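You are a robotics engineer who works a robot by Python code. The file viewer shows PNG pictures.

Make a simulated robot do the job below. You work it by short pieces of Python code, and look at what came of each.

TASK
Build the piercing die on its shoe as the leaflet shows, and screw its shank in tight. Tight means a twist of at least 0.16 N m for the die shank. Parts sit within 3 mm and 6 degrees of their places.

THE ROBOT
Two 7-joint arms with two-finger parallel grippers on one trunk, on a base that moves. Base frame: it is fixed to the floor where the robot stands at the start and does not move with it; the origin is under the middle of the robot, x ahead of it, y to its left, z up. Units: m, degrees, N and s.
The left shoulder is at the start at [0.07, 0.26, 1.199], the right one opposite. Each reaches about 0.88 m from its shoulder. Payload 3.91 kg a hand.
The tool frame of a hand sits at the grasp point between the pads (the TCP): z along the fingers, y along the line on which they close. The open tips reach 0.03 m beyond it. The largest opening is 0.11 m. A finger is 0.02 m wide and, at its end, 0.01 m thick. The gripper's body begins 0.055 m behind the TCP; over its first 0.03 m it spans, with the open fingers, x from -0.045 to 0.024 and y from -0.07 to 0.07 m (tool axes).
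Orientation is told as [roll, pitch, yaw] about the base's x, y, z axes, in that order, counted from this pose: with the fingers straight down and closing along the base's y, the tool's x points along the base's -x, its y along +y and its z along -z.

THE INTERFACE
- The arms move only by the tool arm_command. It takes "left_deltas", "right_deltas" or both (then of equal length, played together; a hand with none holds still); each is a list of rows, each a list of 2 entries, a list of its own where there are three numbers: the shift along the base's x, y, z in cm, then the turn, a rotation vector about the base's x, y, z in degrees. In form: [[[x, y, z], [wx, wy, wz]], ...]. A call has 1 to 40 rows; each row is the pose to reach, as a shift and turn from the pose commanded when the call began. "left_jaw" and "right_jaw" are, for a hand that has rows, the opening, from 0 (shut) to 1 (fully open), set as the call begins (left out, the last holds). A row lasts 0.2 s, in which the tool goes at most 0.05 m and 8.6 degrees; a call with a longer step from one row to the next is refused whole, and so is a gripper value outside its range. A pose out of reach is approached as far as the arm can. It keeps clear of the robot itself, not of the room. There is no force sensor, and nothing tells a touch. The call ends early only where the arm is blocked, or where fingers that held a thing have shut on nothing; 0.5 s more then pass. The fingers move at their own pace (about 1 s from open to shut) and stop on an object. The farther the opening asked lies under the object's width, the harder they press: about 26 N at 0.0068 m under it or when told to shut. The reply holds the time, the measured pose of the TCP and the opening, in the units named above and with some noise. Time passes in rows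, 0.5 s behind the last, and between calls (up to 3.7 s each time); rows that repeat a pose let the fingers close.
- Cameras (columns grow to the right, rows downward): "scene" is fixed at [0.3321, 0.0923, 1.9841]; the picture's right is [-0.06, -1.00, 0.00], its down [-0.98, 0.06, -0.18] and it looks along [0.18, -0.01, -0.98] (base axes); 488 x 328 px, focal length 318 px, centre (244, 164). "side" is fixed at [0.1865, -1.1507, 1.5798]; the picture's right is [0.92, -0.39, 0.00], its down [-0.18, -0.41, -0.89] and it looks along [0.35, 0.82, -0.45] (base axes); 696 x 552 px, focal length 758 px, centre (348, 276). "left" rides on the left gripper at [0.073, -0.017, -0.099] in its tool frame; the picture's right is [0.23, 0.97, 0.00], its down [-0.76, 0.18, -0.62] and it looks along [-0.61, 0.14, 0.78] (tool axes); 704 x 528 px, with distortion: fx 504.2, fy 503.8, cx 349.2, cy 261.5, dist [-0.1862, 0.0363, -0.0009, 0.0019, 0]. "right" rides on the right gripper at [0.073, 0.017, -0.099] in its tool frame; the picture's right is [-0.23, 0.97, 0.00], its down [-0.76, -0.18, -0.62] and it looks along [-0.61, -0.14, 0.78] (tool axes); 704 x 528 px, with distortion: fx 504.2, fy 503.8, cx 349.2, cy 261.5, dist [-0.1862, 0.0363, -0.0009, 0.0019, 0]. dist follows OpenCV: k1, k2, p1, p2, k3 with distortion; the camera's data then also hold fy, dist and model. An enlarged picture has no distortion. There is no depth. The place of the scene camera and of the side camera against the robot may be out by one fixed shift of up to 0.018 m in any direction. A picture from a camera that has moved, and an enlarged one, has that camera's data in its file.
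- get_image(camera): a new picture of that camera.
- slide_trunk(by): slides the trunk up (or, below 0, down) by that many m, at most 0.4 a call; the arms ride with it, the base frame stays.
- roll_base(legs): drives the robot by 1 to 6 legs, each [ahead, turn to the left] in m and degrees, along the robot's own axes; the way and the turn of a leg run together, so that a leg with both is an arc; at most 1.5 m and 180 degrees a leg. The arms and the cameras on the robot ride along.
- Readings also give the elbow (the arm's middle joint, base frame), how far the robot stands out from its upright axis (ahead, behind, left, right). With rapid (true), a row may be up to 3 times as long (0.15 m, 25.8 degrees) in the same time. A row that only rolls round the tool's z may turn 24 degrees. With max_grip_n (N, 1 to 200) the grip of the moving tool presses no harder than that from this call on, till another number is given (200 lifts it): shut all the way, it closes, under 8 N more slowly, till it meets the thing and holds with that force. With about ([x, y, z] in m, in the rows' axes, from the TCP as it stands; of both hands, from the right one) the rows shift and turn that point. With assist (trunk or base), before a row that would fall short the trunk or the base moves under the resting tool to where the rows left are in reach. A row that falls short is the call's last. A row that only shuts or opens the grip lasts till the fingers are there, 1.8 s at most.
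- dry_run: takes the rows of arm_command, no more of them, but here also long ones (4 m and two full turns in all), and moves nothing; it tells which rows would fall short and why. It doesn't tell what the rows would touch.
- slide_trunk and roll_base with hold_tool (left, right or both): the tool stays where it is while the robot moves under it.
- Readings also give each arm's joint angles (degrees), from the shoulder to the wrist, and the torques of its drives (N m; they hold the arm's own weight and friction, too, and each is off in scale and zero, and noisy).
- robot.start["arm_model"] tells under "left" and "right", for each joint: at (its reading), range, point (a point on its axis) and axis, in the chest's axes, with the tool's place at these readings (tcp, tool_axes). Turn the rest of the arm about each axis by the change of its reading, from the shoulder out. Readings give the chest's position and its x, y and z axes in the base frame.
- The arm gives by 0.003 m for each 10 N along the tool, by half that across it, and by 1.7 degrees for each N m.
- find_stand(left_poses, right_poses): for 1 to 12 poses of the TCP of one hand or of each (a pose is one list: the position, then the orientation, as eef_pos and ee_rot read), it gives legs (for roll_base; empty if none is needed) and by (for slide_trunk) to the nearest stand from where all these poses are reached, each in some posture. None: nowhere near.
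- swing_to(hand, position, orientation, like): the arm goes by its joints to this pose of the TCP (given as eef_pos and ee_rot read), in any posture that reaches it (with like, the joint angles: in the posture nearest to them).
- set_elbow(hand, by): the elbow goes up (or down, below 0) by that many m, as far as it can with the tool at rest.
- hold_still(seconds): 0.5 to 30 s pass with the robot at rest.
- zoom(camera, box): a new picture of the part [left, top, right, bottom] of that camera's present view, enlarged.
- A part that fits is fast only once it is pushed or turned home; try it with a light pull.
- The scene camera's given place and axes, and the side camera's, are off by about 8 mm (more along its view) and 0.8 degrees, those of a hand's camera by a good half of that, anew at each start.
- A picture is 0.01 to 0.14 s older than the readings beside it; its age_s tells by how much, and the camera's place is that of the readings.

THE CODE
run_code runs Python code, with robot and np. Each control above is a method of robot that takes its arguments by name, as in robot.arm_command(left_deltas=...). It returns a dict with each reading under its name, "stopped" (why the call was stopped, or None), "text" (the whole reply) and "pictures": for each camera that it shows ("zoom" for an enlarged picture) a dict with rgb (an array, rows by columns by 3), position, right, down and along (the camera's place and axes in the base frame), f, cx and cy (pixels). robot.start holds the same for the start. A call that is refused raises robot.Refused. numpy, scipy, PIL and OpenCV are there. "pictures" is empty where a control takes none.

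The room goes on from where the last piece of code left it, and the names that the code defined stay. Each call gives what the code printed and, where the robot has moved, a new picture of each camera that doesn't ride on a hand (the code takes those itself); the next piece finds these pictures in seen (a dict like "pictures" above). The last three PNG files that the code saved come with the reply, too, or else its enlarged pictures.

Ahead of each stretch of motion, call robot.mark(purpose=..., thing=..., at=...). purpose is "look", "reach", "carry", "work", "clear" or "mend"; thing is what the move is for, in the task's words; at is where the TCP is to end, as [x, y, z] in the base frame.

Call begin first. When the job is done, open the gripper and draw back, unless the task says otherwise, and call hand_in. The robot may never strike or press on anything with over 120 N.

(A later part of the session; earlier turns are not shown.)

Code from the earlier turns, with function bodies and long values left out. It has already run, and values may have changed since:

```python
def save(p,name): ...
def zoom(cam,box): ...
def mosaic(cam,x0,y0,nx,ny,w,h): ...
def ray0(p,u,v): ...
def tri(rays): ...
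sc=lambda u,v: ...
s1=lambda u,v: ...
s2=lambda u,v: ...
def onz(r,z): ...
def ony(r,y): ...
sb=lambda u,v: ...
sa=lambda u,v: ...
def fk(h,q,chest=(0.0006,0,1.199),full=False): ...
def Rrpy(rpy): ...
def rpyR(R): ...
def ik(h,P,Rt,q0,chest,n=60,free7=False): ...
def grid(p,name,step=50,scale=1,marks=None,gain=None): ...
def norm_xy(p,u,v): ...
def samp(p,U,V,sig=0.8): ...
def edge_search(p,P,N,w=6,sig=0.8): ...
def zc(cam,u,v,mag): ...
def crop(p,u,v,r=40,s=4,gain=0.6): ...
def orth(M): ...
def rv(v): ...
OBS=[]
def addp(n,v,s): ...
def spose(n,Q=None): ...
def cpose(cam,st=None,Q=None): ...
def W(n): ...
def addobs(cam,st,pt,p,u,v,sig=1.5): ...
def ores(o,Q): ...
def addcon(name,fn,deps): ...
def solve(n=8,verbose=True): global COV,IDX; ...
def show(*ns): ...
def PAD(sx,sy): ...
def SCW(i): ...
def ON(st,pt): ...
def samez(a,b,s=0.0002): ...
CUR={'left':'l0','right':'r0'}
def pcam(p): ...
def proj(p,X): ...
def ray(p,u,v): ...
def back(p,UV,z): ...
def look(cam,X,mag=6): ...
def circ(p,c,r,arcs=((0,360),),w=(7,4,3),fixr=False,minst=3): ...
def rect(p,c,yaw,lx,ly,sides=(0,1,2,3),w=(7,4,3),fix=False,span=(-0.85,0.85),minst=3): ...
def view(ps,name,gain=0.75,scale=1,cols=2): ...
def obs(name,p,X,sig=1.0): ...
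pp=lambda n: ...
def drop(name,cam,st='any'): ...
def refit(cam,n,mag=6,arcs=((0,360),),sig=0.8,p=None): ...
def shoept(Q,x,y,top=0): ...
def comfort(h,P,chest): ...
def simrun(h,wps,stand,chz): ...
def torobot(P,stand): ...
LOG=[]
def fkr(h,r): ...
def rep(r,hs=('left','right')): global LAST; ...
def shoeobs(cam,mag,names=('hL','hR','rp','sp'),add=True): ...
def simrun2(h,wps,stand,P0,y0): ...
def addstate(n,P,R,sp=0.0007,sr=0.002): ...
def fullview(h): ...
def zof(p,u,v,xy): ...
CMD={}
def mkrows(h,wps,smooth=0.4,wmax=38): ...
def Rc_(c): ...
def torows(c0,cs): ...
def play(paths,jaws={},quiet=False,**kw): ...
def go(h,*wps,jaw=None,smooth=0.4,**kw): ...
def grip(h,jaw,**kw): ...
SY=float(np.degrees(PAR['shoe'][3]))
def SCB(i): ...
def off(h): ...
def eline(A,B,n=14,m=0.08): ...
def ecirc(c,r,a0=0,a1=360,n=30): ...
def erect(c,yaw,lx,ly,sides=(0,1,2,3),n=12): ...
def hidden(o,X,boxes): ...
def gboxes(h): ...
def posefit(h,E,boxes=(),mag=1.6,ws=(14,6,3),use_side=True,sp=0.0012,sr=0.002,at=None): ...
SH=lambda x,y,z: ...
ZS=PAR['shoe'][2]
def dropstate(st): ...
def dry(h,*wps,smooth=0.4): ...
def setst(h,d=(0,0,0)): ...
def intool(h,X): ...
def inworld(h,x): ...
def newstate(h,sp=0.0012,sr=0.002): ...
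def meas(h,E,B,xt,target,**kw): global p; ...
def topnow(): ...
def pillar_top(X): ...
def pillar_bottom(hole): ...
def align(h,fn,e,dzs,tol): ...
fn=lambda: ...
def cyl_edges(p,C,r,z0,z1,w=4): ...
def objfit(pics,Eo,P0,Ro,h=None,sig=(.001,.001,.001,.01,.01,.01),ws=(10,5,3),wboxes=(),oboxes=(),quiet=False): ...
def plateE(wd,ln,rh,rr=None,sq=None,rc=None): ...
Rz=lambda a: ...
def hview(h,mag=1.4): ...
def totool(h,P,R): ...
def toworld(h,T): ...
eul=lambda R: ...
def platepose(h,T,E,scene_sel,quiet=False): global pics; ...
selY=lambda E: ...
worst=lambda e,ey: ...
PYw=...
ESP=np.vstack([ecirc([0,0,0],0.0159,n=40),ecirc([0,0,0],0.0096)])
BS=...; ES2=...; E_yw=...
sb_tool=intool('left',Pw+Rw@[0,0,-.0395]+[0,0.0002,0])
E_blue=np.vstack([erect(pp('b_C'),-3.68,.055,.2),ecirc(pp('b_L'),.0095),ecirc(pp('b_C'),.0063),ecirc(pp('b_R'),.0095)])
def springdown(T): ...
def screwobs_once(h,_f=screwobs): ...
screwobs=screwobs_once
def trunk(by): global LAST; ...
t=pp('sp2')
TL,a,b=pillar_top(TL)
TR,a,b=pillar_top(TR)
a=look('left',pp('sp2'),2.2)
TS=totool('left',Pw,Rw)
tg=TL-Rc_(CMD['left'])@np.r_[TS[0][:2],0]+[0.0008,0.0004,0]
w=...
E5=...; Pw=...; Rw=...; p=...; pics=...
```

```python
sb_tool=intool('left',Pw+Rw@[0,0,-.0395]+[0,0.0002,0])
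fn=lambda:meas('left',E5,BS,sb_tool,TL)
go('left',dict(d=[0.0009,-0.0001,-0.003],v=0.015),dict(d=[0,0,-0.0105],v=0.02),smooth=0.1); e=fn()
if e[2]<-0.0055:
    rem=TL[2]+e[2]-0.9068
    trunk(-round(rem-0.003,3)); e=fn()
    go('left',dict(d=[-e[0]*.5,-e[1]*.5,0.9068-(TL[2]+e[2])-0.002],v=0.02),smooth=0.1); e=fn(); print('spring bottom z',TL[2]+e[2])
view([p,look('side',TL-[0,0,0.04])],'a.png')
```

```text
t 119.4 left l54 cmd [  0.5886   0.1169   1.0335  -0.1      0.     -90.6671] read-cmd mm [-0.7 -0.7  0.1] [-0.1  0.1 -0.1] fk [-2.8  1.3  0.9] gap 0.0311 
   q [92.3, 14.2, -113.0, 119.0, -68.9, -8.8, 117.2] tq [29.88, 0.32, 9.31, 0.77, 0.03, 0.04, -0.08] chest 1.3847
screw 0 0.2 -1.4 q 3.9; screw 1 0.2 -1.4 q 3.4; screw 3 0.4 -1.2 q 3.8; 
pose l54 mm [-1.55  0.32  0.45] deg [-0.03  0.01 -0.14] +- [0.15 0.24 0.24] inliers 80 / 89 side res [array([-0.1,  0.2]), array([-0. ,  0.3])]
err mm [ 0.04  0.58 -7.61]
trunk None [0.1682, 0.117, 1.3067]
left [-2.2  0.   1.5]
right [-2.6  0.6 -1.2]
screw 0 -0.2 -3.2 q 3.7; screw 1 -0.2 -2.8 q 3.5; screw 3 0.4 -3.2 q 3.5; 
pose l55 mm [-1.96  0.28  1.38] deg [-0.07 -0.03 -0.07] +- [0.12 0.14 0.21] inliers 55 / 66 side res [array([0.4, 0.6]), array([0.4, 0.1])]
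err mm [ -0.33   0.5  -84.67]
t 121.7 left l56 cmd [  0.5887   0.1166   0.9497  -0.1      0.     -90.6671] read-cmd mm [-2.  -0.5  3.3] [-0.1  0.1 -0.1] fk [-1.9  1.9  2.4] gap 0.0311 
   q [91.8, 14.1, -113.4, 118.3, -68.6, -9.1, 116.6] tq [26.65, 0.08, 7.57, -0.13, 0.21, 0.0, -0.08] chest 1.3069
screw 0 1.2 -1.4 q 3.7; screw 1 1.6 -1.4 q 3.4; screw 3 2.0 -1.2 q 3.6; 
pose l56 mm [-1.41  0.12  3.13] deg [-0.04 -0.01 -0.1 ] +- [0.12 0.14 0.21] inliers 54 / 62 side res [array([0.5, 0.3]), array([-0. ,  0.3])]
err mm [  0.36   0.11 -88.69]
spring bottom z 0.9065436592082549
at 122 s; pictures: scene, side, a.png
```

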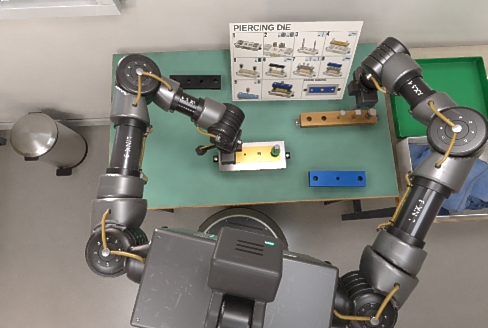

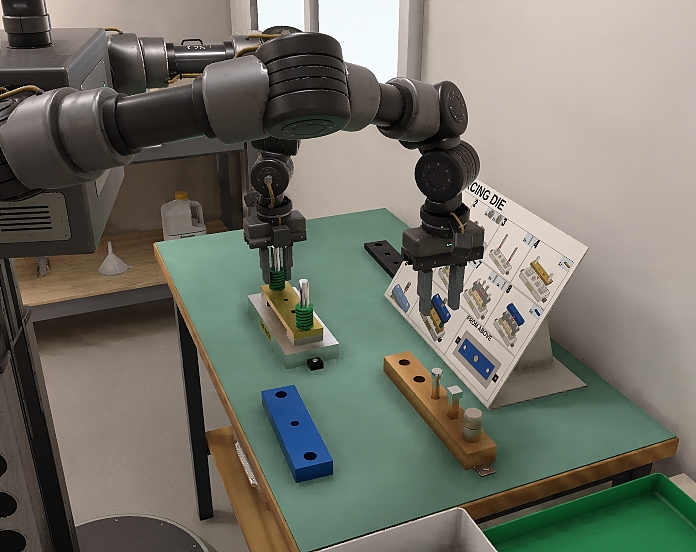

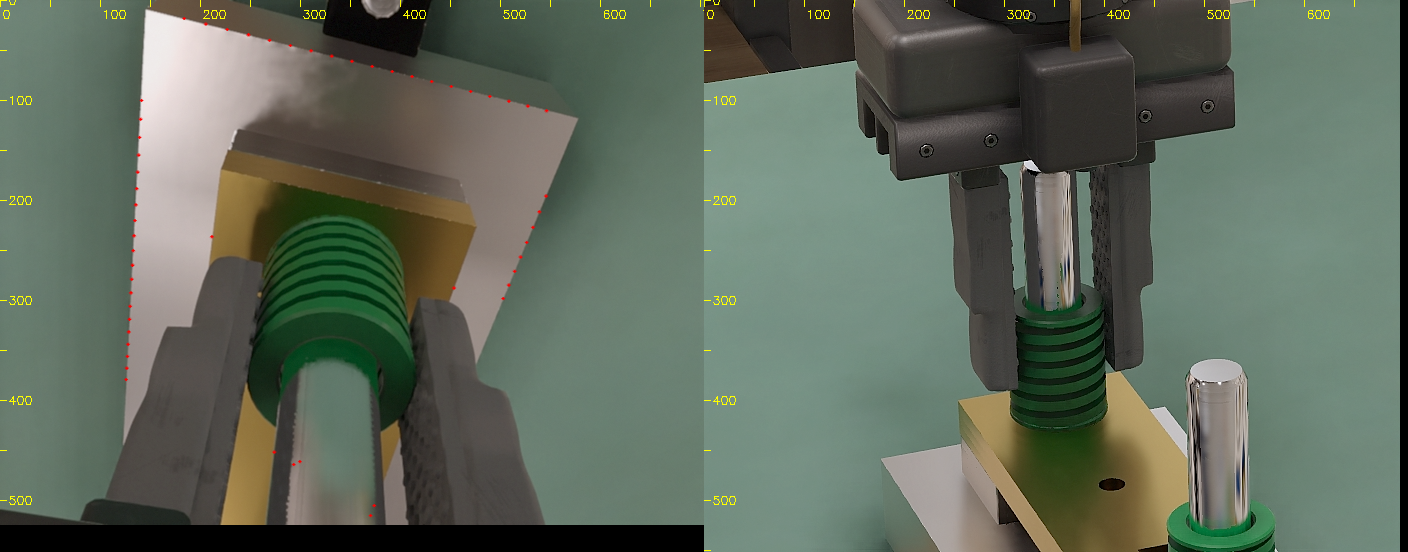

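```python
robot.mark(purpose='clear',thing='second spring',at=[0.589,0.18,0.965])
r=go('left',dict(d=[0,0,0.003]),jaw=0.075,smooth=0)
KY=-3.4; kc=np.array([0.8965,0.2359,0.8633])
w=(dict(d=[0.002,0.065,0.015],v=0.15),dict(p=[kc[0]-0.02,kc[1],0.95],yaw=-90+KY),dict(p=[kc[0]+0.002,kc[1],0.93],v=0.1),dict(z=0.915,v=0.05))
if dry('left',*w,dict(z=0.881),dict(z=0.93),dict(p=[0.75,0.25,1.04],yaw=-180),dict(p=[0.586,0.037,1.06],yaw=-270.6),dict(z=0.98)):
    robot.mark(purpose='reach',thing='punch plate (black)',at=[kc[0],kc[1],0.882])
    r=go('left',*w); q=screwobs('left')
    EK=plateE(.055,.2,.0095,.0063,.013)
    def place(E,P,R): return np.c_[E[:,:3]@R.T+P,E[:,3:]@R.T]
    E_k=place(EK,kc,Rz(KY+180))
    p=posefit('left',E_k,mag=1.4,sp=0.002)
    TL,a,b=pillar_top(TL); TR,a,b=pillar_top(TR)
    for T in (TL,TR):
        s=look('side',T-[0,0,.05]); c=circ(s,np.r_[T[:2],0.946],0.0159,((170,340),),fixr=True); print('spring top z',zof(s,*proj(s,c[0])[0],T))
    view([p,q,s,a],'a.png')
```

```text
t 122.6 left l57 cmd [  0.5887   0.1166   0.9527  -0.1      0.     -90.6671] read-cmd mm [-1.9 -0.4  1. ] [-0.1  0.  -0.3] fk [-2.   0.1  0.5] gap 0.0751 
   q [91.9, 14.0, -113.3, 118.6, -68.7, -9.1, 116.9] tq [28.92, -0.23, 9.13, 0.24, 0.04, 0.19, -0.06] chest 1.3071
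every row is in reach
t 126.0 left l58 cmd [  0.8985   0.2359   0.915   -0.1      0.     -93.4   ] read-cmd mm [-1.6  0.7  0.9] [ 0.2 -0.2 -0.1] fk [-1.4  1.1  0.5] gap 0.0751 
   q [86.9, 14.4, -128.6, 41.5, -59.2, 25.9, 47.2] tq [39.86, 1.1, 5.14, -2.54, -0.04, 0.0, 0.01] chest 1.3075
screw 0 -3.8 -1.4 q 3.8; screw 1 -4.0 -1.4 q 3.0; screw 3 -3.2 -1.8 q 4.0; 
pose l58 mm [-1.65  0.82  0.7 ] deg [-0.04 -0.03 -0.11] +- [0.11 0.17 0.21] inliers 118 / 124 side res [array([0.4, 0.2]), array([0.7, 0.3])]
pillar top [0.5872 0.1175 0.9953] [0.0002 0.0002] (np.float64(0.008178180851494165), 0.7938808373590982) (np.float64(0.0075132447873125134), 0.958904109589041)
pillar top [ 0.5854 -0.0427  0.9953] [0.0002 0.0002] (np.float64(0.008024598057972735), 0.9313271604938271) (np.float64(0.00752439880538276), 0.9035714285714286)
spring top z 0.9455669624051488
spring top z 0.9454238750216772
at 126 s; pictures: scene, side, a.png
```

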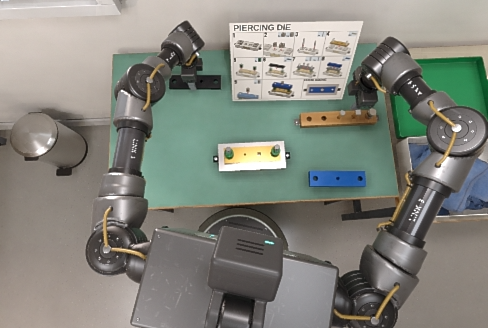

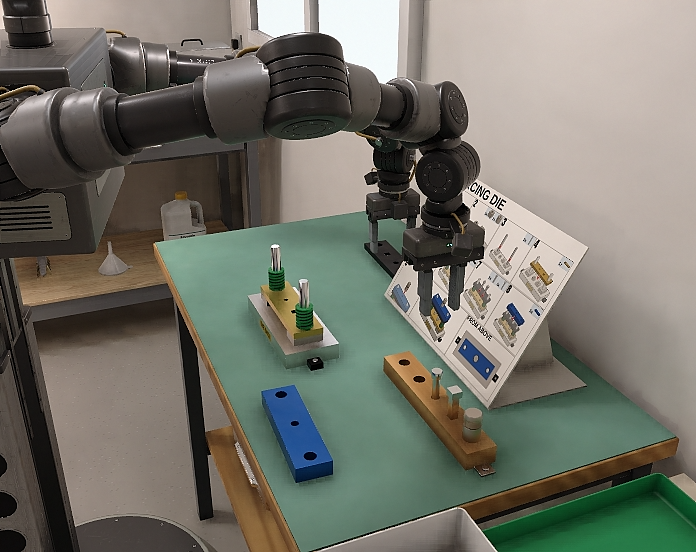

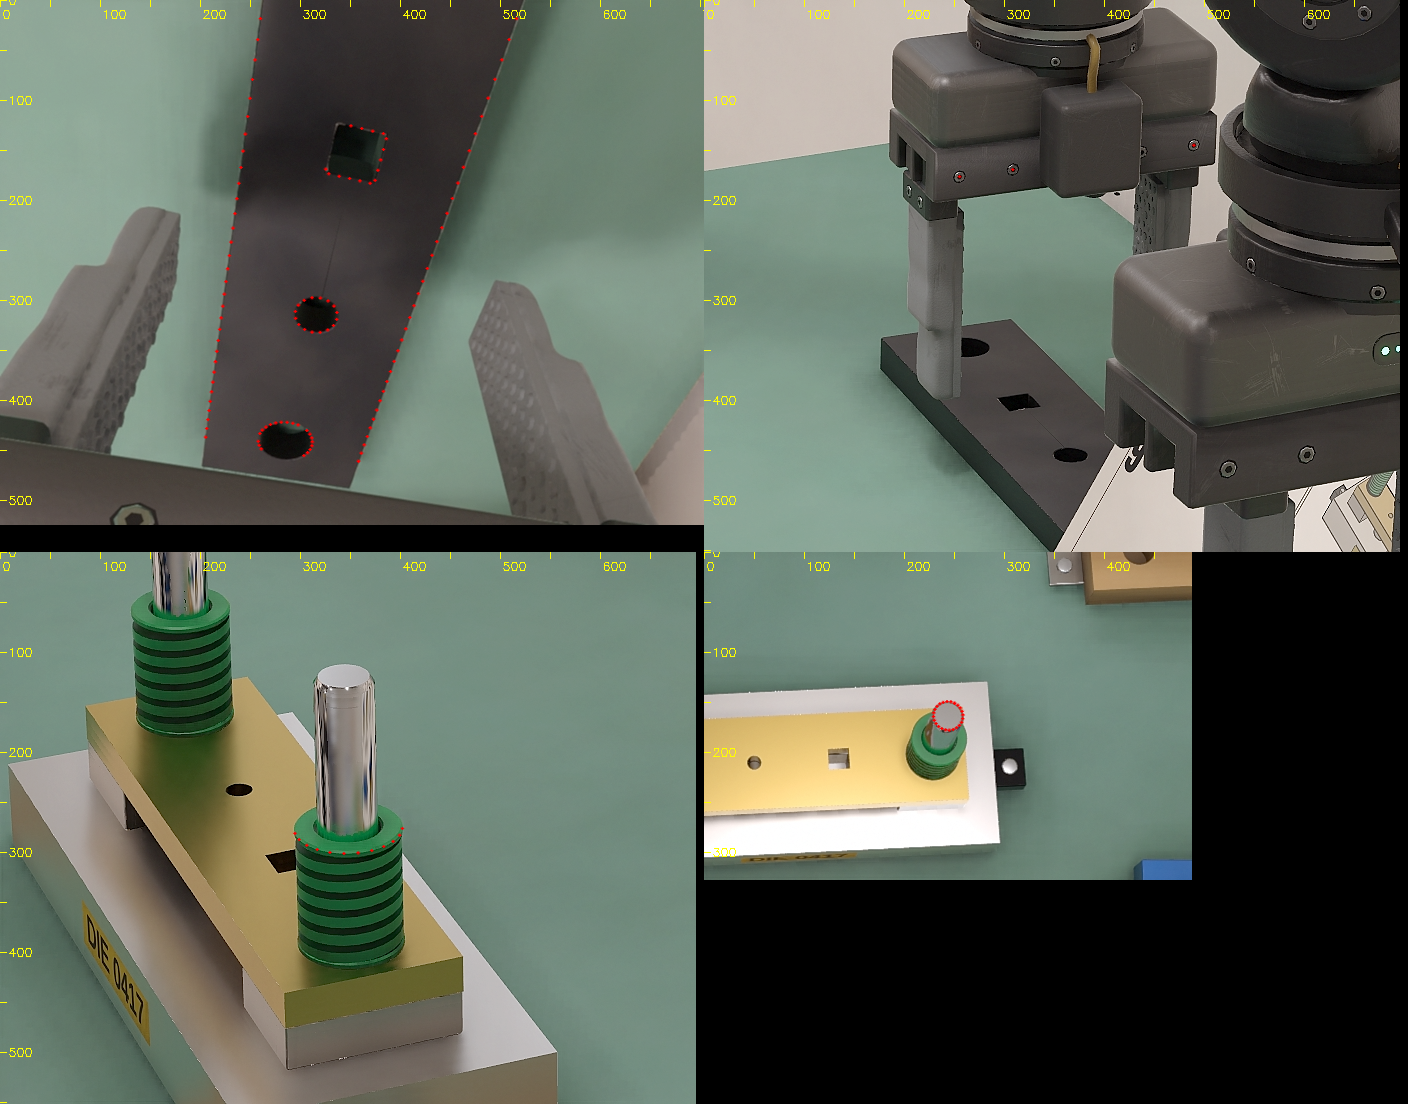

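```python
r=go('left',dict(d=[-0.0003,-0.0007,-0.018],dyaw=0.1,v=0.07),dict(z=0.8818,v=0.04)); r=grip('left',0)
screwobs('left'); p=posefit('left',E_k,mag=1.4)
a=hview('left'); Pw,Rw=objfit([a],EK,kc,Rz(KY+180),'left',sig=(.002,.002,.0005,.002,.002,.01)); TK=totool('left',Pw,Rw); print(TK[0],eul(Rw))
TC=(TL+TR)/2; PYAW=float(np.degrees(np.arctan2((TL-TR)[1],(TL-TR)[0])))-90
robot.mark(purpose='carry',thing='punch plate (black)',at=[TC[0],TC[1],0.978])
r=go('left',dict(d=[-0.012,0.004,0.04],v=0.08))
a=hview('left'); Pw,Rw=objfit([a],EK,*toworld('left',TK),'left',sig=(.002,.002,.001,.02,.02,.01)); T2=totool('left',Pw,Rw); print(T2[0],eul(Rw))
if np.linalg.norm(T2[0]-TK[0])<0.0015 and abs(eul(Rw)[:2]).max()<2:
    yaw=CMD['left'][5]+PYAW-eul(Rw)[2]%360; print(yaw)
    w=(dict(p=[0.80,0.255,1.01],yaw=-135),dict(p=[0.69,0.19,1.06],yaw=-205),dict(p=[TC[0]+0.009,TC[1]+0.012,1.058],yaw=yaw,v=0.15),dict(p=[TC[0]+0.001,TC[1],1.05],v=0.05),dict(z=1.035,v=0.03))
    if dry('left',*w):
        r=go('left',*w); q=screwobs('left')
        selK=lambda E:(abs(E[:,1])>0.06)&(E[:,0]<0.005)
        e,ey=platepose('left',TK,EK,selK)
        view(pics,'a.png',scale=1.4,gain=0.6)
```

```text
t 127.5 left l59 cmd [  0.8982   0.2352   0.8818  -0.1      0.     -93.3   ] read-cmd mm [-3.  -0.8  0. ] [ 0.2 -0.2 -0.3] fk [-1.9  0.1  0.7] gap 0.0751 
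   q [82.6, 11.9, -130.3, 35.3, -56.6, 27.7, 46.3] tq [38.84, 0.36, 4.12, -3.05, -0.09, 0.07, 0.03] chest 1.3075
t 128.6 left l60 cmd [  0.8982   0.2352   0.8818  -0.1      0.     -93.3   ] read-cmd mm [-2.5 -0.8 -0.1] [ 0.2 -0.3  0.1] fk [-1.7  0.2  0.3] gap 0.056 
   q [82.4, 11.6, -130.5, 34.6, -56.7, 28.0, 46.4] tq [39.54, -0.31, 2.91, -2.92, -0.32, 0.62, -0.12] chest 1.3075
screw 0 0.4 -1.0 q 3.2; screw 1 0.4 -1.4 q 3.1; screw 3 0.6 -2.2 q 3.9; 
pose l60 mm [-1.74 -0.26  0.51] deg [-0.05 -0.06  0.02] +- [0.08 0.15 0.18] inliers 67 / 72 side res [array([ 0.7, -0.3]), array([0.6, 0.2])]
obj d mm [-0.06  0.17  0.2 ] deg [ 0.   -0.   -0.06] +- [0.06 0.16 0.21] [0.11 0.11 0.09] [('left', 66, 71)]
[ 0.0012 -0.0001  0.0188] [ -0.003    0.0043 176.5434]
t 130.6 left l61 cmd [  0.8862   0.2392   0.9218  -0.1      0.     -93.3   ] read-cmd mm [-2.   0.1  0.2] [ 0.2 -0.3  0.1] fk [-2.  -0.6  1.4] gap 0.0557 
   q [88.5, 18.4, -124.0, 50.2, -61.2, 19.8, 49.5] tq [49.07, 0.02, 8.25, -2.68, -0.11, 0.14, -0.08] chest 1.3081
obj d mm [-0.04  0.1   0.09] deg [-0.04 -0.22  0.1 ] +- [0.08 0.19 0.27] [0.28 0.8  0.09] [('left', 71, 72)]
[ 0.0013 -0.0002  0.0187] [ -0.0258   0.1634 176.6187]
-270.57880294458215
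every row is in reach
t 137.0 left l62 cmd [   0.5873    0.0374    1.035    -0.1       0.     -270.5788] read-cmd mm [-1.8 -1.1  0.6] [0.2 0.3 0.1] fk [-1.  -0.1 -1.3] gap 0.0557 
   q [110.1, 0.7, -118.2, 112.7, -57.0, 8.7, -55.8] tq [35.14, 2.91, 11.42, -1.7, 0.07, -0.04, -0.1] chest 1.3047
screw 0 -0.2 -0.4 q 4.1; screw 1 -0.2 -0.6 q 3.9; screw 2 -0.4 -1.2 q 3.9; screw 3 -0.6 -1.4 q 3.9; 
obj d mm [-0.88 -0.16  0.01] deg [0.46 0.02 0.15] +- [0.08 0.14 0.09] [0.05 0.15 0.06] [('side', 150, 150), ('scene', 66, 66)]
plate err mm [-0.34 -1.62 20.76] tilt [ 0.2  -0.04] yaw err 0.05
at 137 s; pictures: scene, side, a.png
```

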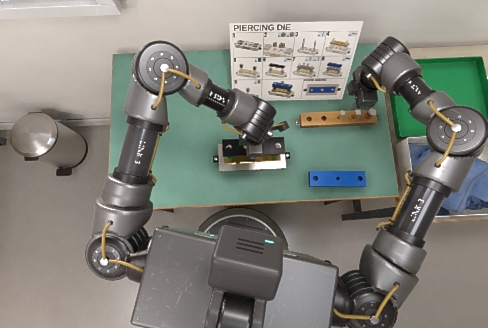

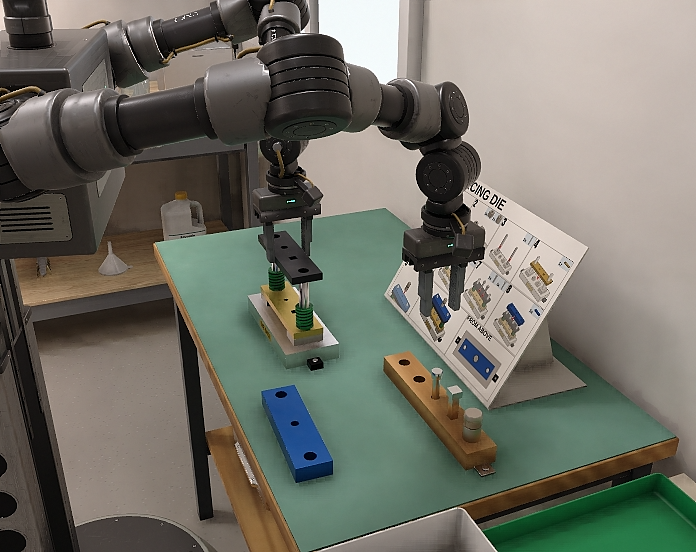

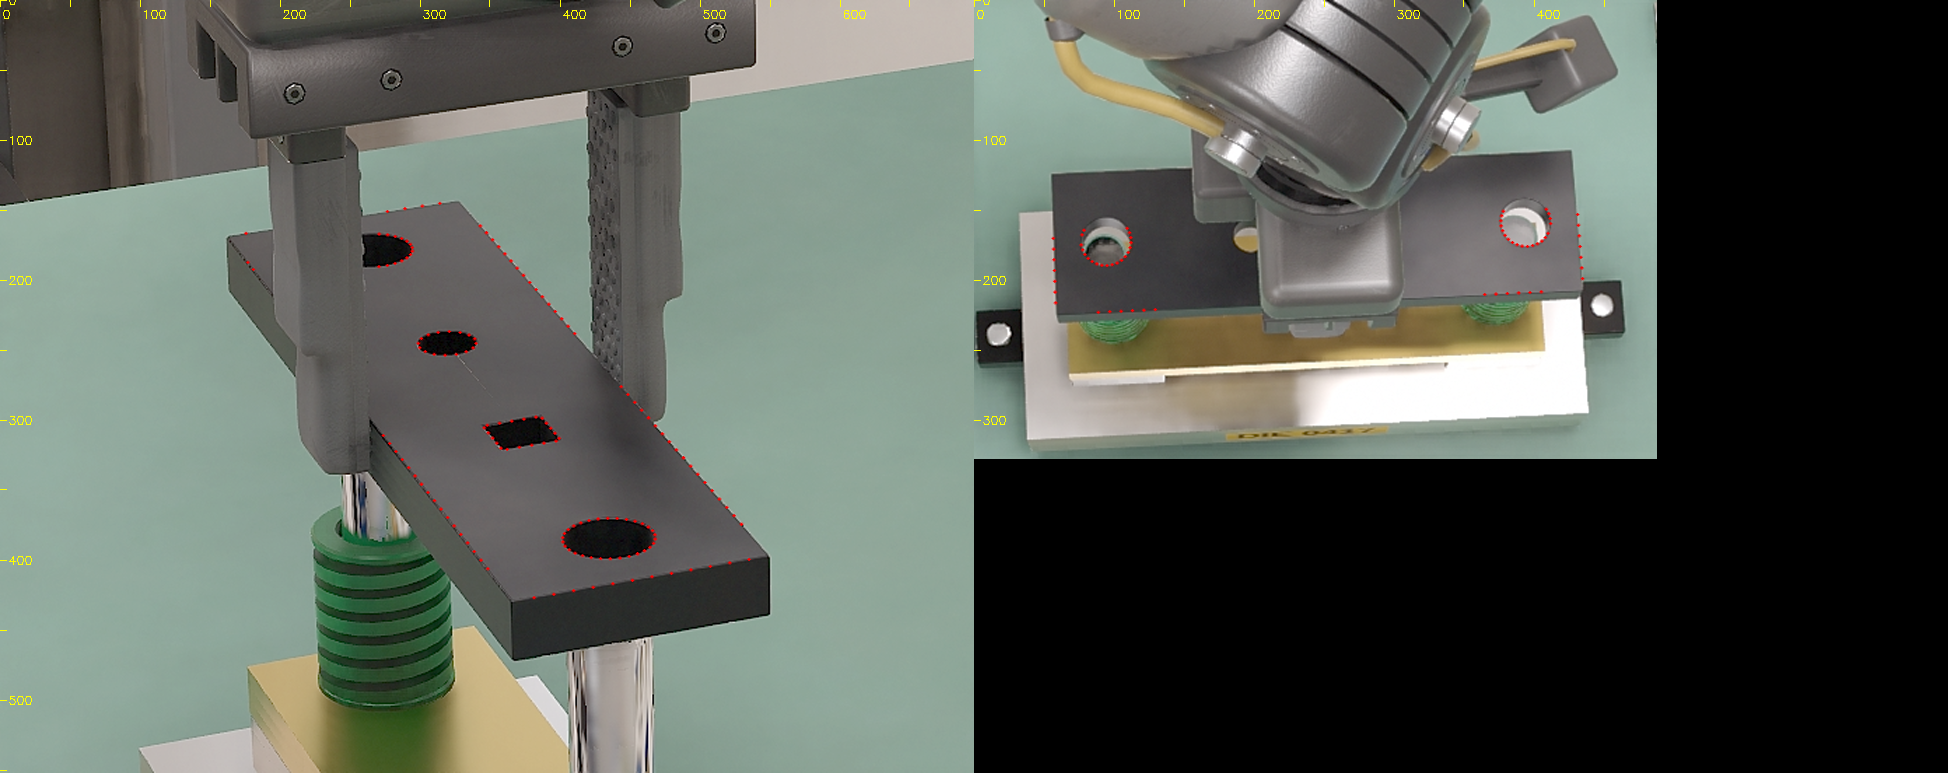

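```python
selK=lambda E:(abs(E[:,1])>0.068)
def platedown(h,T,E,sel,th,ztop,press=0.0025):
    e,ey=platepose(h,T,E,sel)
    go(h,dict(d=[-e[0],-e[1],-(e[2]-th-0.0025)],dyaw=-ey*0.7,v=0.02),smooth=0.1); e,ey=platepose(h,T,E,sel)
    if worst(e,ey)>0.0012: return False
    go(h,dict(d=[-e[0]*.6,-e[1]*.6,-0.001],dyaw=-ey*0.6,t=0.2),dict(d=[0,0,-0.0075],v=0.015),smooth=0.1); e,ey=platepose(h,T,E,sel)
    if e[2]-th>-0.004: return False
    zf=CMD[h][2]+ztop-(TC[2]+e[2])
    go(h,dict(d=[-e[0]*.6,-e[1]*.6,-0.008],dyaw=-ey*0.6,v=0.03),dict(z=zf+0.008,v=0.05),dict(z=zf-press,v=0.02),smooth=0.2); e,ey=platepose(h,T,E,sel); print('plate top',TC[2]+e[2]); return True
print(platedown('left',TK,EK,selK,0.014,0.9597))
view(pics,'a.png',scale=1.4,gain=0.6)
```

```text
obj d mm [-0.89 -0.17  0.02] deg [0.46 0.03 0.15] +- [0.08 0.12 0.09] [0.05 0.15 0.06] [('side', 150, 150), ('scene', 98, 98)]
plate err mm [-0.35 -1.62 20.77] tilt [ 0.21 -0.03] yaw err 0.06
t 137.8 left l63 cmd [   0.5877    0.039     1.0307   -0.1       0.     -270.6181] read-cmd mm [-1.3 -2.2  0.1] [0.2 0.4 0.2] fk [-0.9 -1.1 -0.3] gap 0.0557 
   q [109.7, 0.8, -118.4, 112.7, -56.9, 8.2, -55.9] tq [35.56, 2.3, 11.88, -1.43, -0.01, 0.05, 0.07] chest 1.3047
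obj d mm [-1.12  0.81  0.25] deg [0.45 0.06 0.22] +- [0.08 0.12 0.09] [0.05 0.16 0.06] [('side', 150, 150), ('scene', 97, 98)]
plate err mm [-0.1  -0.41 16.83] tilt [0.2 0. ] yaw err 0.09
t 139.4 left l64 cmd [   0.5877    0.0392    1.0222   -0.1       0.     -270.6713] read-cmd mm [-1.3  0.9  1.2] [0.1 0.3 0.3] fk [-1.4  0.5 -0.1] gap 0.0557 
   q [108.7, 0.8, -119.0, 112.7, -56.7, 7.1, -56.2] tq [35.97, 2.78, 11.39, -0.68, -0.37, 0.22, -0.05] chest 1.3047
obj d mm [-0.6   0.31  0.6 ] deg [0.39 0.02 0.3 ] +- [0.08 0.13 0.09] [0.05 0.16 0.06] [('side', 149, 149), ('scene', 92, 97)]
plate err mm [0.35 1.25 8.93] tilt [ 0.14 -0.04] yaw err 0.11
t 141.2 left l65 cmd [   0.5875    0.0385    0.9752   -0.1       0.     -270.7397] read-cmd mm [-0.8  0.5  4. ] [0.1 0.2 0.3] fk [-0.7 -0.3  4.9] gap 0.0557 
   q [103.1, -0.5, -122.0, 109.6, -55.6, 2.5, -58.2] tq [29.04, 1.45, 9.22, -0.51, 0.23, 0.12, 0.01] chest 1.3074
obj d mm [-0.56  0.86 -0.75] deg [ 0.24 -0.03  0.34] +- [0.08 0.13 0.1 ] [0.06 0.16 0.06] [('side', 134, 139), ('scene', 81, 84)]
plate err mm [  0.43   0.82 -35.2 ] tilt [-0.01 -0.09] yaw err 0.09
plate top 0.9600932952371353
True
at 141 s; pictures: scene, side, a.png
```

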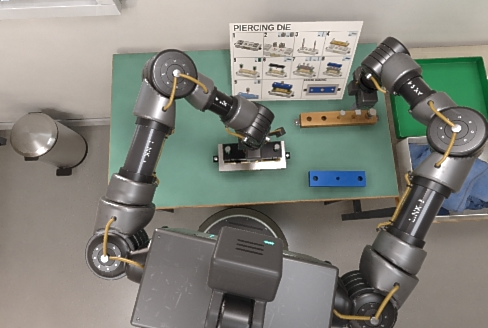

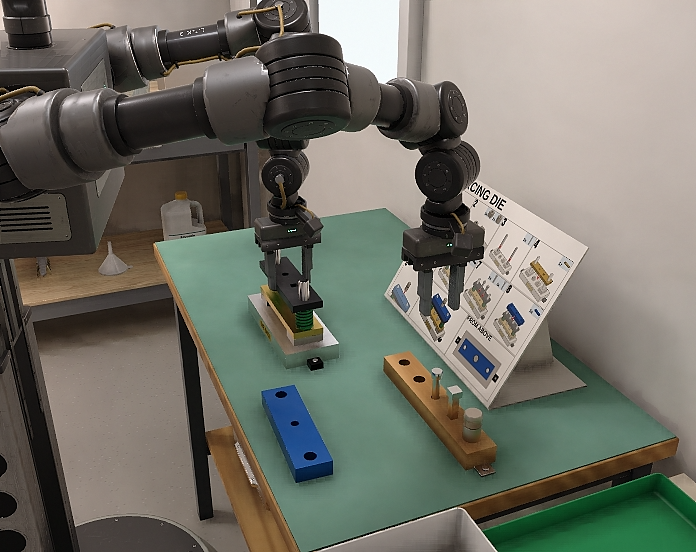

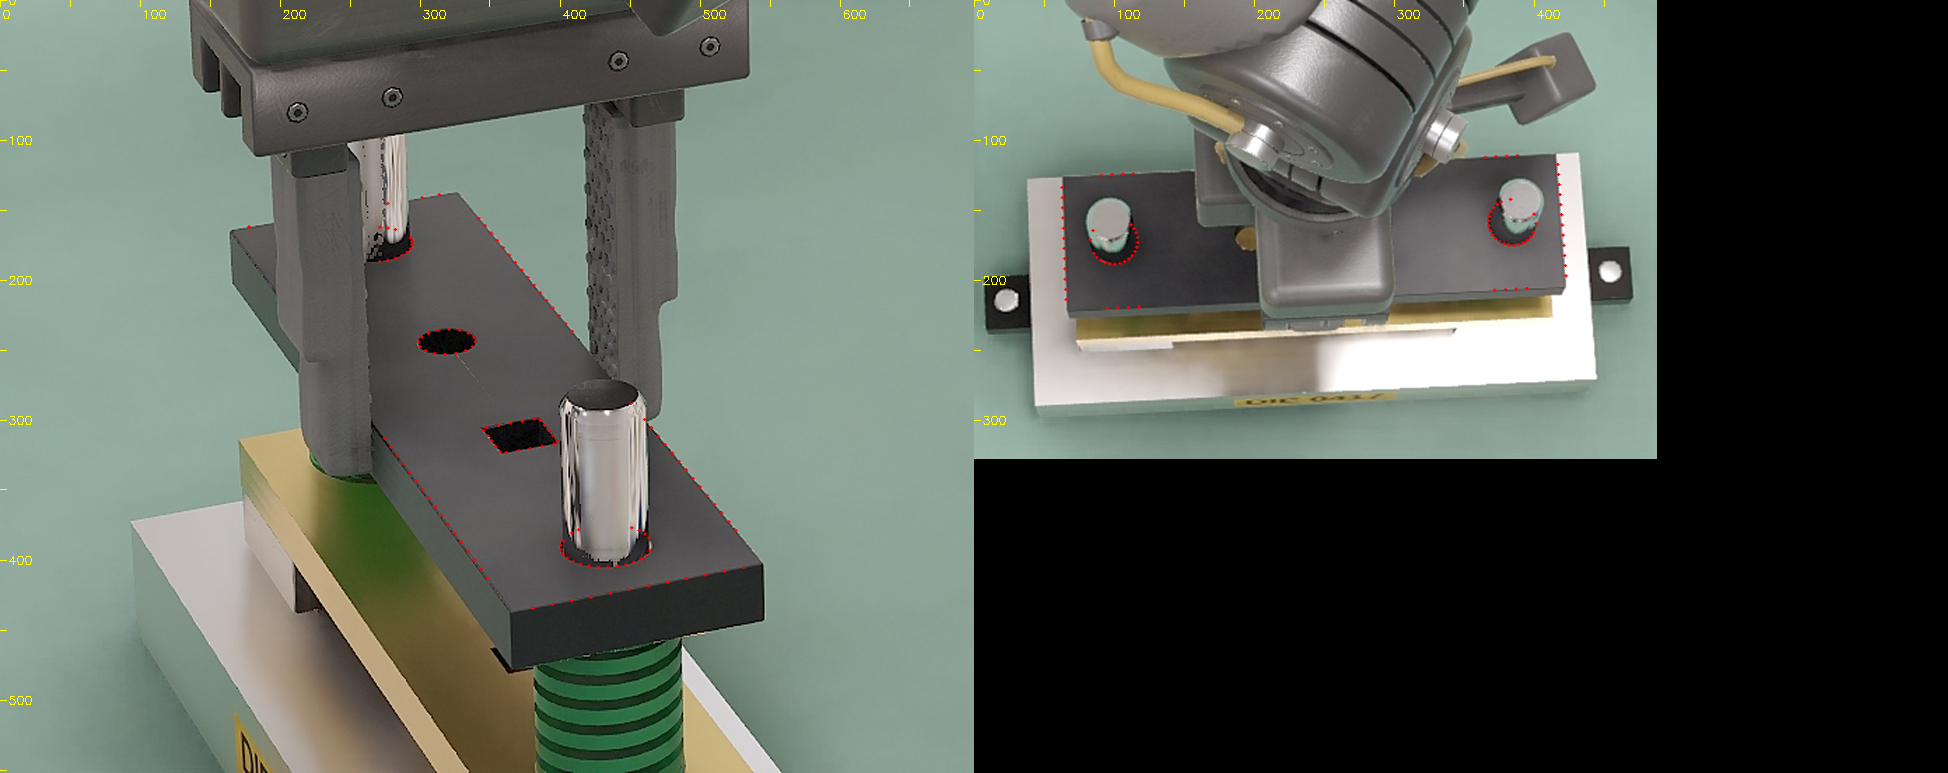

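```python
go('left',dict(d=[-0.0005,-0.0008,0.0035],dyaw=-0.1,v=0.02),smooth=0.1); e,ey=platepose('left',TK,EK,selK)
print('vs yellow',(TC+e-PYw)*1000)
```

```text
t 141.8 left l66 cmd [   0.587     0.0377    0.9787   -0.1       0.     -270.8397] read-cmd mm [-0.7  1.2  0.5] [0.  0.2 0. ] fk [-1.3  1.5  0.5] gap 0.0557 
   q [103.2, -0.5, -121.9, 109.9, -55.6, 2.4, -58.3] tq [34.24, 0.72, 12.04, -0.84, 0.22, 0.18, -0.07] chest 1.306
obj d mm [-0.38  1.14 -0.02] deg [ 0.25 -0.01  0.15] +- [0.08 0.13 0.1 ] [0.06 0.16 0.06] [('side', 135, 141), ('scene', 82, 85)]
plate err mm [  0.01   0.8  -35.22] tilt [-0.   -0.07] yaw err -0.2
vs yellow [ 0.2342  0.9395 53.7657]
at 142 s; pictures: scene, side, 497_zoom.png, 498_zoom.png
```

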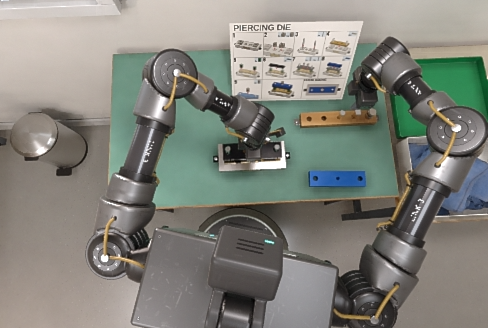

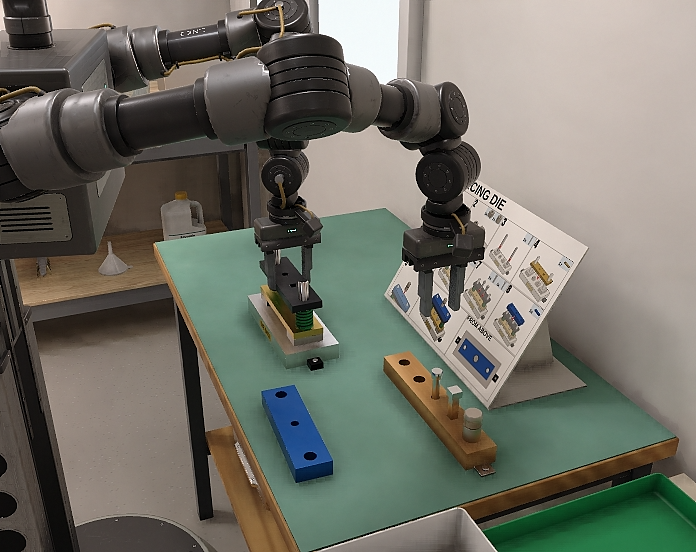

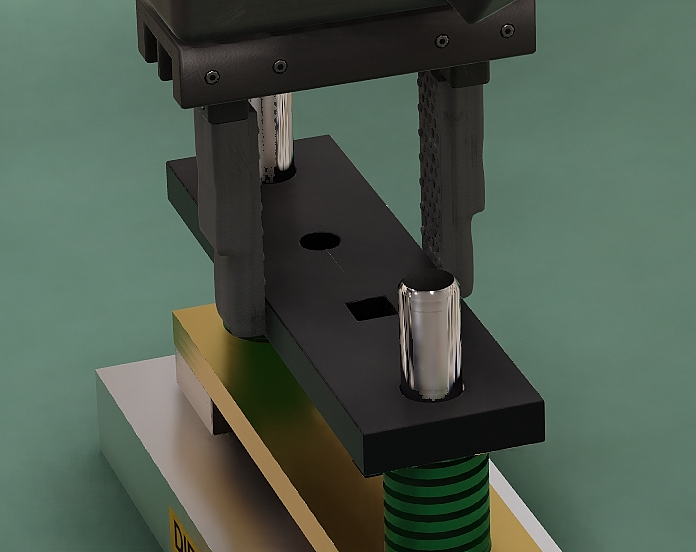

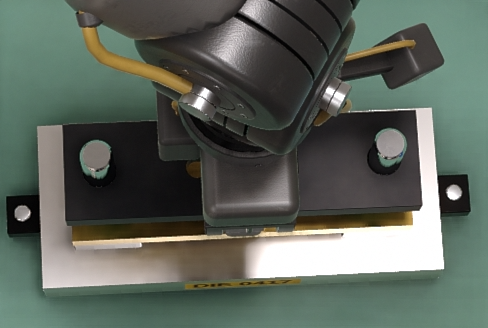

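```python
go('left',dict(d=[-0.0001,-0.0011,0.0005],dyaw=0.07,v=0.02),smooth=0.05); e,ey=platepose('left',TK,EK,selK)
print('vs yellow',(TC+e-PYw)*1000); view(pics[:1],'a.png')
```

```text
t 142.8 left l67 cmd [   0.5869    0.0366    0.9792   -0.1       0.     -270.7697] read-cmd mm [-1.4  0.5  0.7] [ 0.3  0.1 -0. ] fk [-0.4  0.4  0.7] gap 0.0557 
   q [103.2, -0.9, -121.8, 109.4, -55.9, 2.8, -58.2] tq [35.63, 0.62, 13.56, -0.81, 0.89, -0.21, -0.03] chest 1.3065
obj d mm [-0.58  0.82 -0.38] deg [ 0.4  -0.01  0.08] +- [0.08 0.13 0.1 ] [0.06 0.16 0.07] [('side', 139, 141), ('scene', 83, 84)]
plate err mm [ -0.25  -1.   -35.  ] tilt [ 0.15 -0.07] yaw err -0.21
vs yellow [-0.0226 -0.8575 53.9807]
at 143 s; pictures: scene, side, a.png
```

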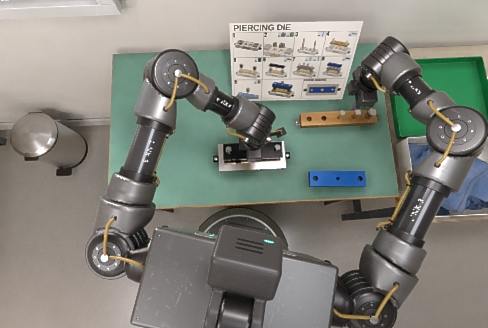

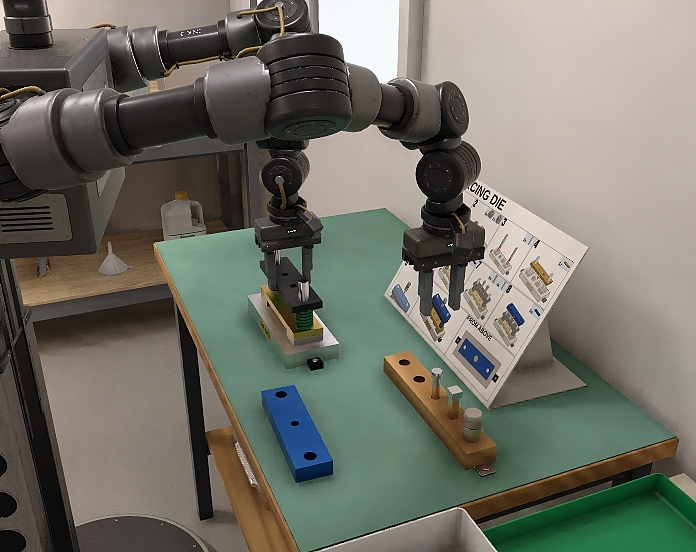

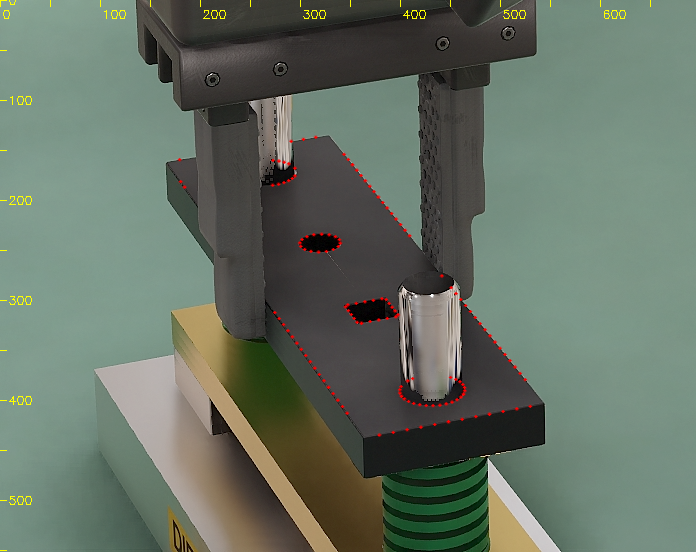

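```python
go('left',dict(d=[0.0,0.0005,-0.0004],v=0.02),smooth=0.05); e,ey=platepose('left',TK,EK,selK)
print('vs yellow',(TC+e-PYw)*1000); view(pics[:1],'a.png')
```

```text
t 143.2 left l68 cmd [   0.5869    0.0371    0.9788   -0.1       0.     -270.7697] read-cmd mm [-1.4  0.1  1.1] [ 0.3  0.1 -0. ] fk [-0.1 -0.4  1.2] gap 0.0557 
   q [103.2, -0.9, -121.8, 109.4, -55.9, 2.7, -58.2] tq [34.03, 1.42, 12.23, -0.94, 0.95, -0.24, -0.19] chest 1.3066
obj d mm [-0.66  0.52 -0.15] deg [ 0.39 -0.02  0.06] +- [0.08 0.13 0.1 ] [0.06 0.16 0.06] [('side', 138, 139), ('scene', 84, 87)]
plate err mm [ -0.27  -1.03 -34.99] tilt [ 0.14 -0.08] yaw err -0.23
vs yellow [-0.0399 -0.8877 53.9988]
at 143 s; pictures: scene, side, a.png
```

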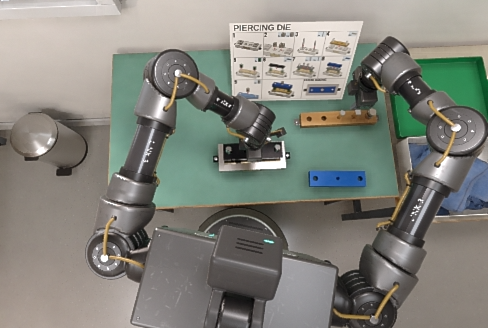

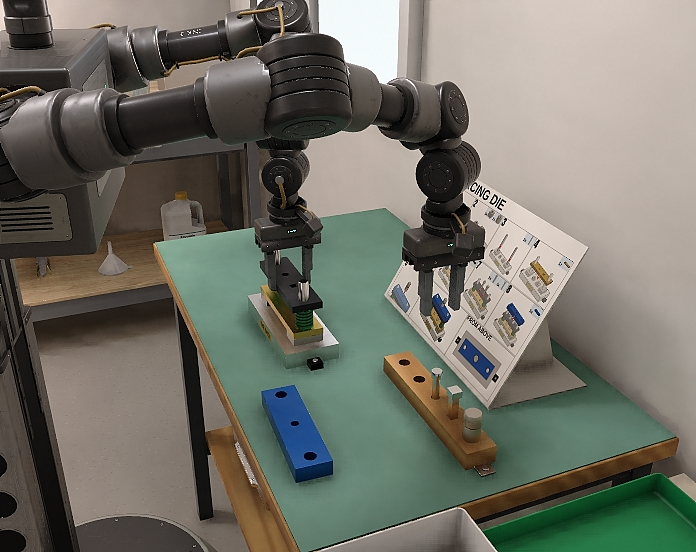

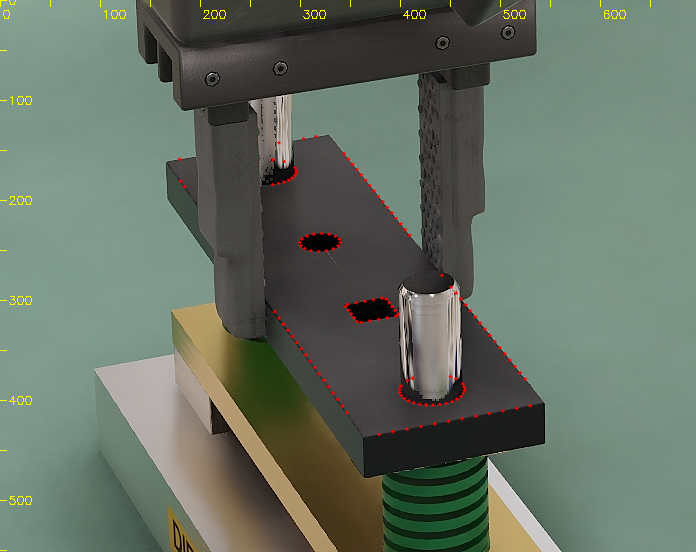

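```python
go('left',dict(d=[0.0,0.0007,0],v=0.02),smooth=0.05); e,ey=platepose('left',TK,EK,selK)
print('vs yellow',(TC+e-PYw)*1000); view(pics[:1],'a.png')
```

```text
t 143.5 left l69 cmd [   0.5869    0.0378    0.9788   -0.1       0.     -270.7697] read-cmd mm [-1.4 -0.6  0.9] [ 0.2  0.1 -0. ] fk [-0.2 -1.1  1.1] gap 0.0557 
   q [103.2, -0.8, -121.8, 109.5, -55.8, 2.6, -58.2] tq [36.56, 1.95, 12.41, -0.84, 0.3, 0.13, -0.09] chest 1.3065
obj d mm [-0.66  0.13 -0.29] deg [ 0.26 -0.03  0.1 ] +- [0.08 0.13 0.1 ] [0.06 0.17 0.06] [('side', 133, 142), ('scene', 84, 87)]
plate err mm [ -0.28  -0.99 -35.19] tilt [ 0.01 -0.09] yaw err -0.19
vs yellow [-0.0563 -0.8546 53.7964]
at 144 s; pictures: scene, side, a.png
```

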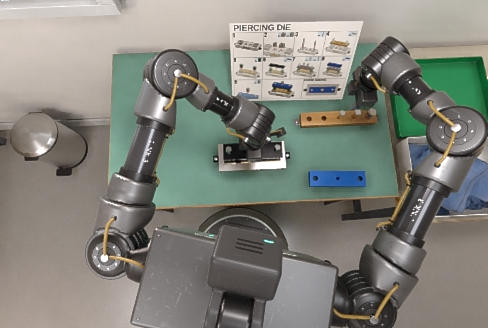

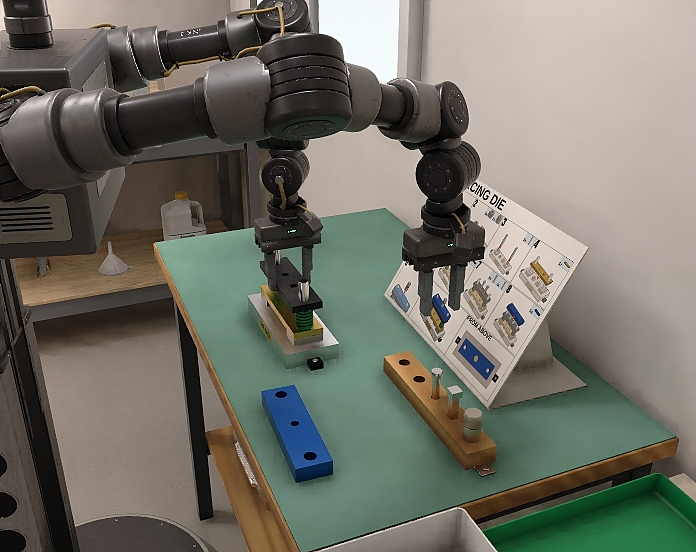

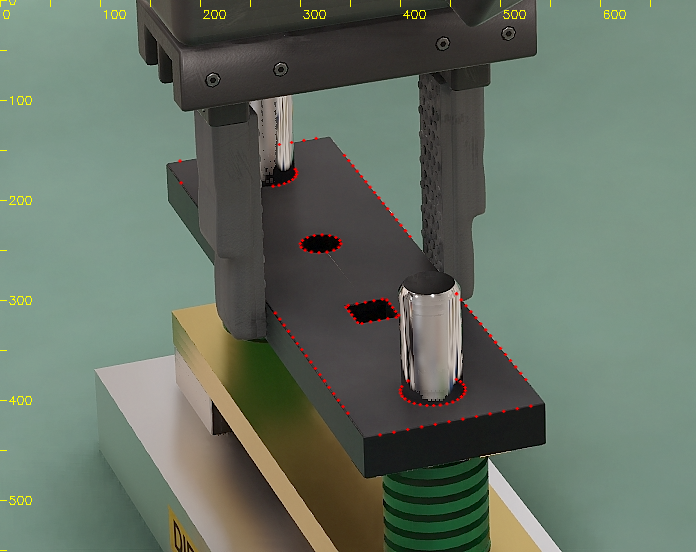

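```python
go('left',dict(d=[0.0,0.0008,0],v=0.02),smooth=0.05); e,ey=platepose('left',TK,EK,selK)
print('vs yellow',(TC+e-PYw)*1000)
robot.mark(purpose='clear',thing='punch plate (black)',at=[0.66,0.36,1.08])
grip('left',0.075)
t=pp('pr'); wl=(dict(z=1.045,v=0.12),dict(p=[0.60,0.09,1.075]),dict(p=[0.68,0.38,1.08])); wr=(dict(t=0.6),dict(p=[t[0]+0.001,t[1]+0.0007,0.99],v=0.08),dict(z=0.97,v=0.04))
if dry('left',*wl) and dry('right',*wr):
    robot.mark(purpose='reach',thing='round punch',at=[t[0],t[1],0.951])
    r=play({'left':mkrows('left',wl),'right':mkrows('right',wr)})
    EKv=EK[abs(abs(EK[:,1])-0.08)+abs(EK[:,0])>0.015]
    def blackpose():
        global PKw,RKw,pics
        pics=[look('side',SH(0,0,0.96)),look('scene',SH(0,0,0.96))]; PKw,RKw=objfit(pics,EKv,SH(0,0,0.96),Rz(SY)); print('black',PKw,eul(RKw),(PKw-PYw)*1000)
    blackpose(); q=screwobs('right')
    p=posefit('right',ecirc(t,0.0084),mag=1.6)
    view(pics+[p,q],'a.png',gain=0.6)
```

```text
t 143.8 left l70 cmd [   0.5869    0.0386    0.9788   -0.1       0.     -270.7697] read-cmd mm [-1.3 -1.4  0.9] [ 0.2  0.1 -0. ] fk [-0.7 -1.8  1. ] gap 0.0557 
   q [103.2, -0.8, -121.8, 109.6, -55.8, 2.6, -58.2] tq [35.58, 0.85, 12.66, -1.01, 0.33, 0.15, -0.11] chest 1.3065
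obj d mm [-0.54  0.63 -0.2 ] deg [ 0.31 -0.    0.04] +- [0.08 0.13 0.1 ] [0.06 0.16 0.06] [('side', 137, 140), ('scene', 84, 86)]
plate err mm [ -0.25  -0.98 -35.12] tilt [ 0.06 -0.06] yaw err -0.25
vs yellow [-0.0247 -0.8366 53.8662]
t 145.3 left l71 cmd [   0.5869    0.0386    0.9788   -0.1       0.     -270.7697] read-cmd mm [-0.7  0.5  1.1] [ 0.2  0.1 -0. ] fk [-2.1  0.1  1. ] gap 0.0749 
   q [103.1, -0.6, -121.8, 109.6, -55.8, 2.6, -58.4] tq [29.37, 1.94, 8.27, -0.93, 0.11, 0.18, 0.0] chest 1.3065
every row is in reach
every row is in reach
t 148.7 left l72 cmd [   0.68      0.38      1.08     -0.1       0.     -270.7697] read-cmd mm [-0.2  0.7 -0.8] [ 0.1  0.2 -0. ] fk [ 0.1  1.7 -1.8] gap 0.0749 
   q [124.2, 55.3, -131.6, 123.6, -69.5, 8.9, -102.6] tq [23.13, -6.84, 9.43, -1.27, -0.09, -0.05, 0.02] chest 1.3057
t 148.7 right r23 cmd [ 0.7141 -0.2927  0.97   -0.12   -0.15   89.3455] read-cmd mm [-0.1  1.3 -0.4] [ 0.   0.1 -0. ] fk [ 0.1  2.2 -2.2] gap 0.0377 
   q [96.6, 18.0, -125.9, 67.1, -60.5, 18.4, 37.3] tq [21.22, -1.04, 6.49, -3.46, -0.2, 0.13, 0.01] chest 1.3057
obj d mm [-0.17 -0.83 -0.04] deg [-0.01 -0.65 -0.26] +- [0.08 0.15 0.11] [0.07 0.23 0.08] [('side', 132, 137), ('scene', 137, 138)]
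black [0.586  0.0365 0.96  ] [-0.0026 -0.6548 -0.9182] [-0.0498 -0.6974 53.6505]
screw 0 1.8 2.0 q 4.0; screw 1 2.6 -3.2 q 0.1; screw 2 2.0 2.0 q 3.8; screw 3 2.2 2.0 q 3.3; 
pose r23 mm [ 0.3   1.3  -0.91] deg [0.   0.01 0.01] +- [0.16 0.25 0.31] inliers 22 / 28 side res [array([ 0.1, -0.1]), array([-0., -0.])]
at 149 s; pictures: scene, side, a.png
```

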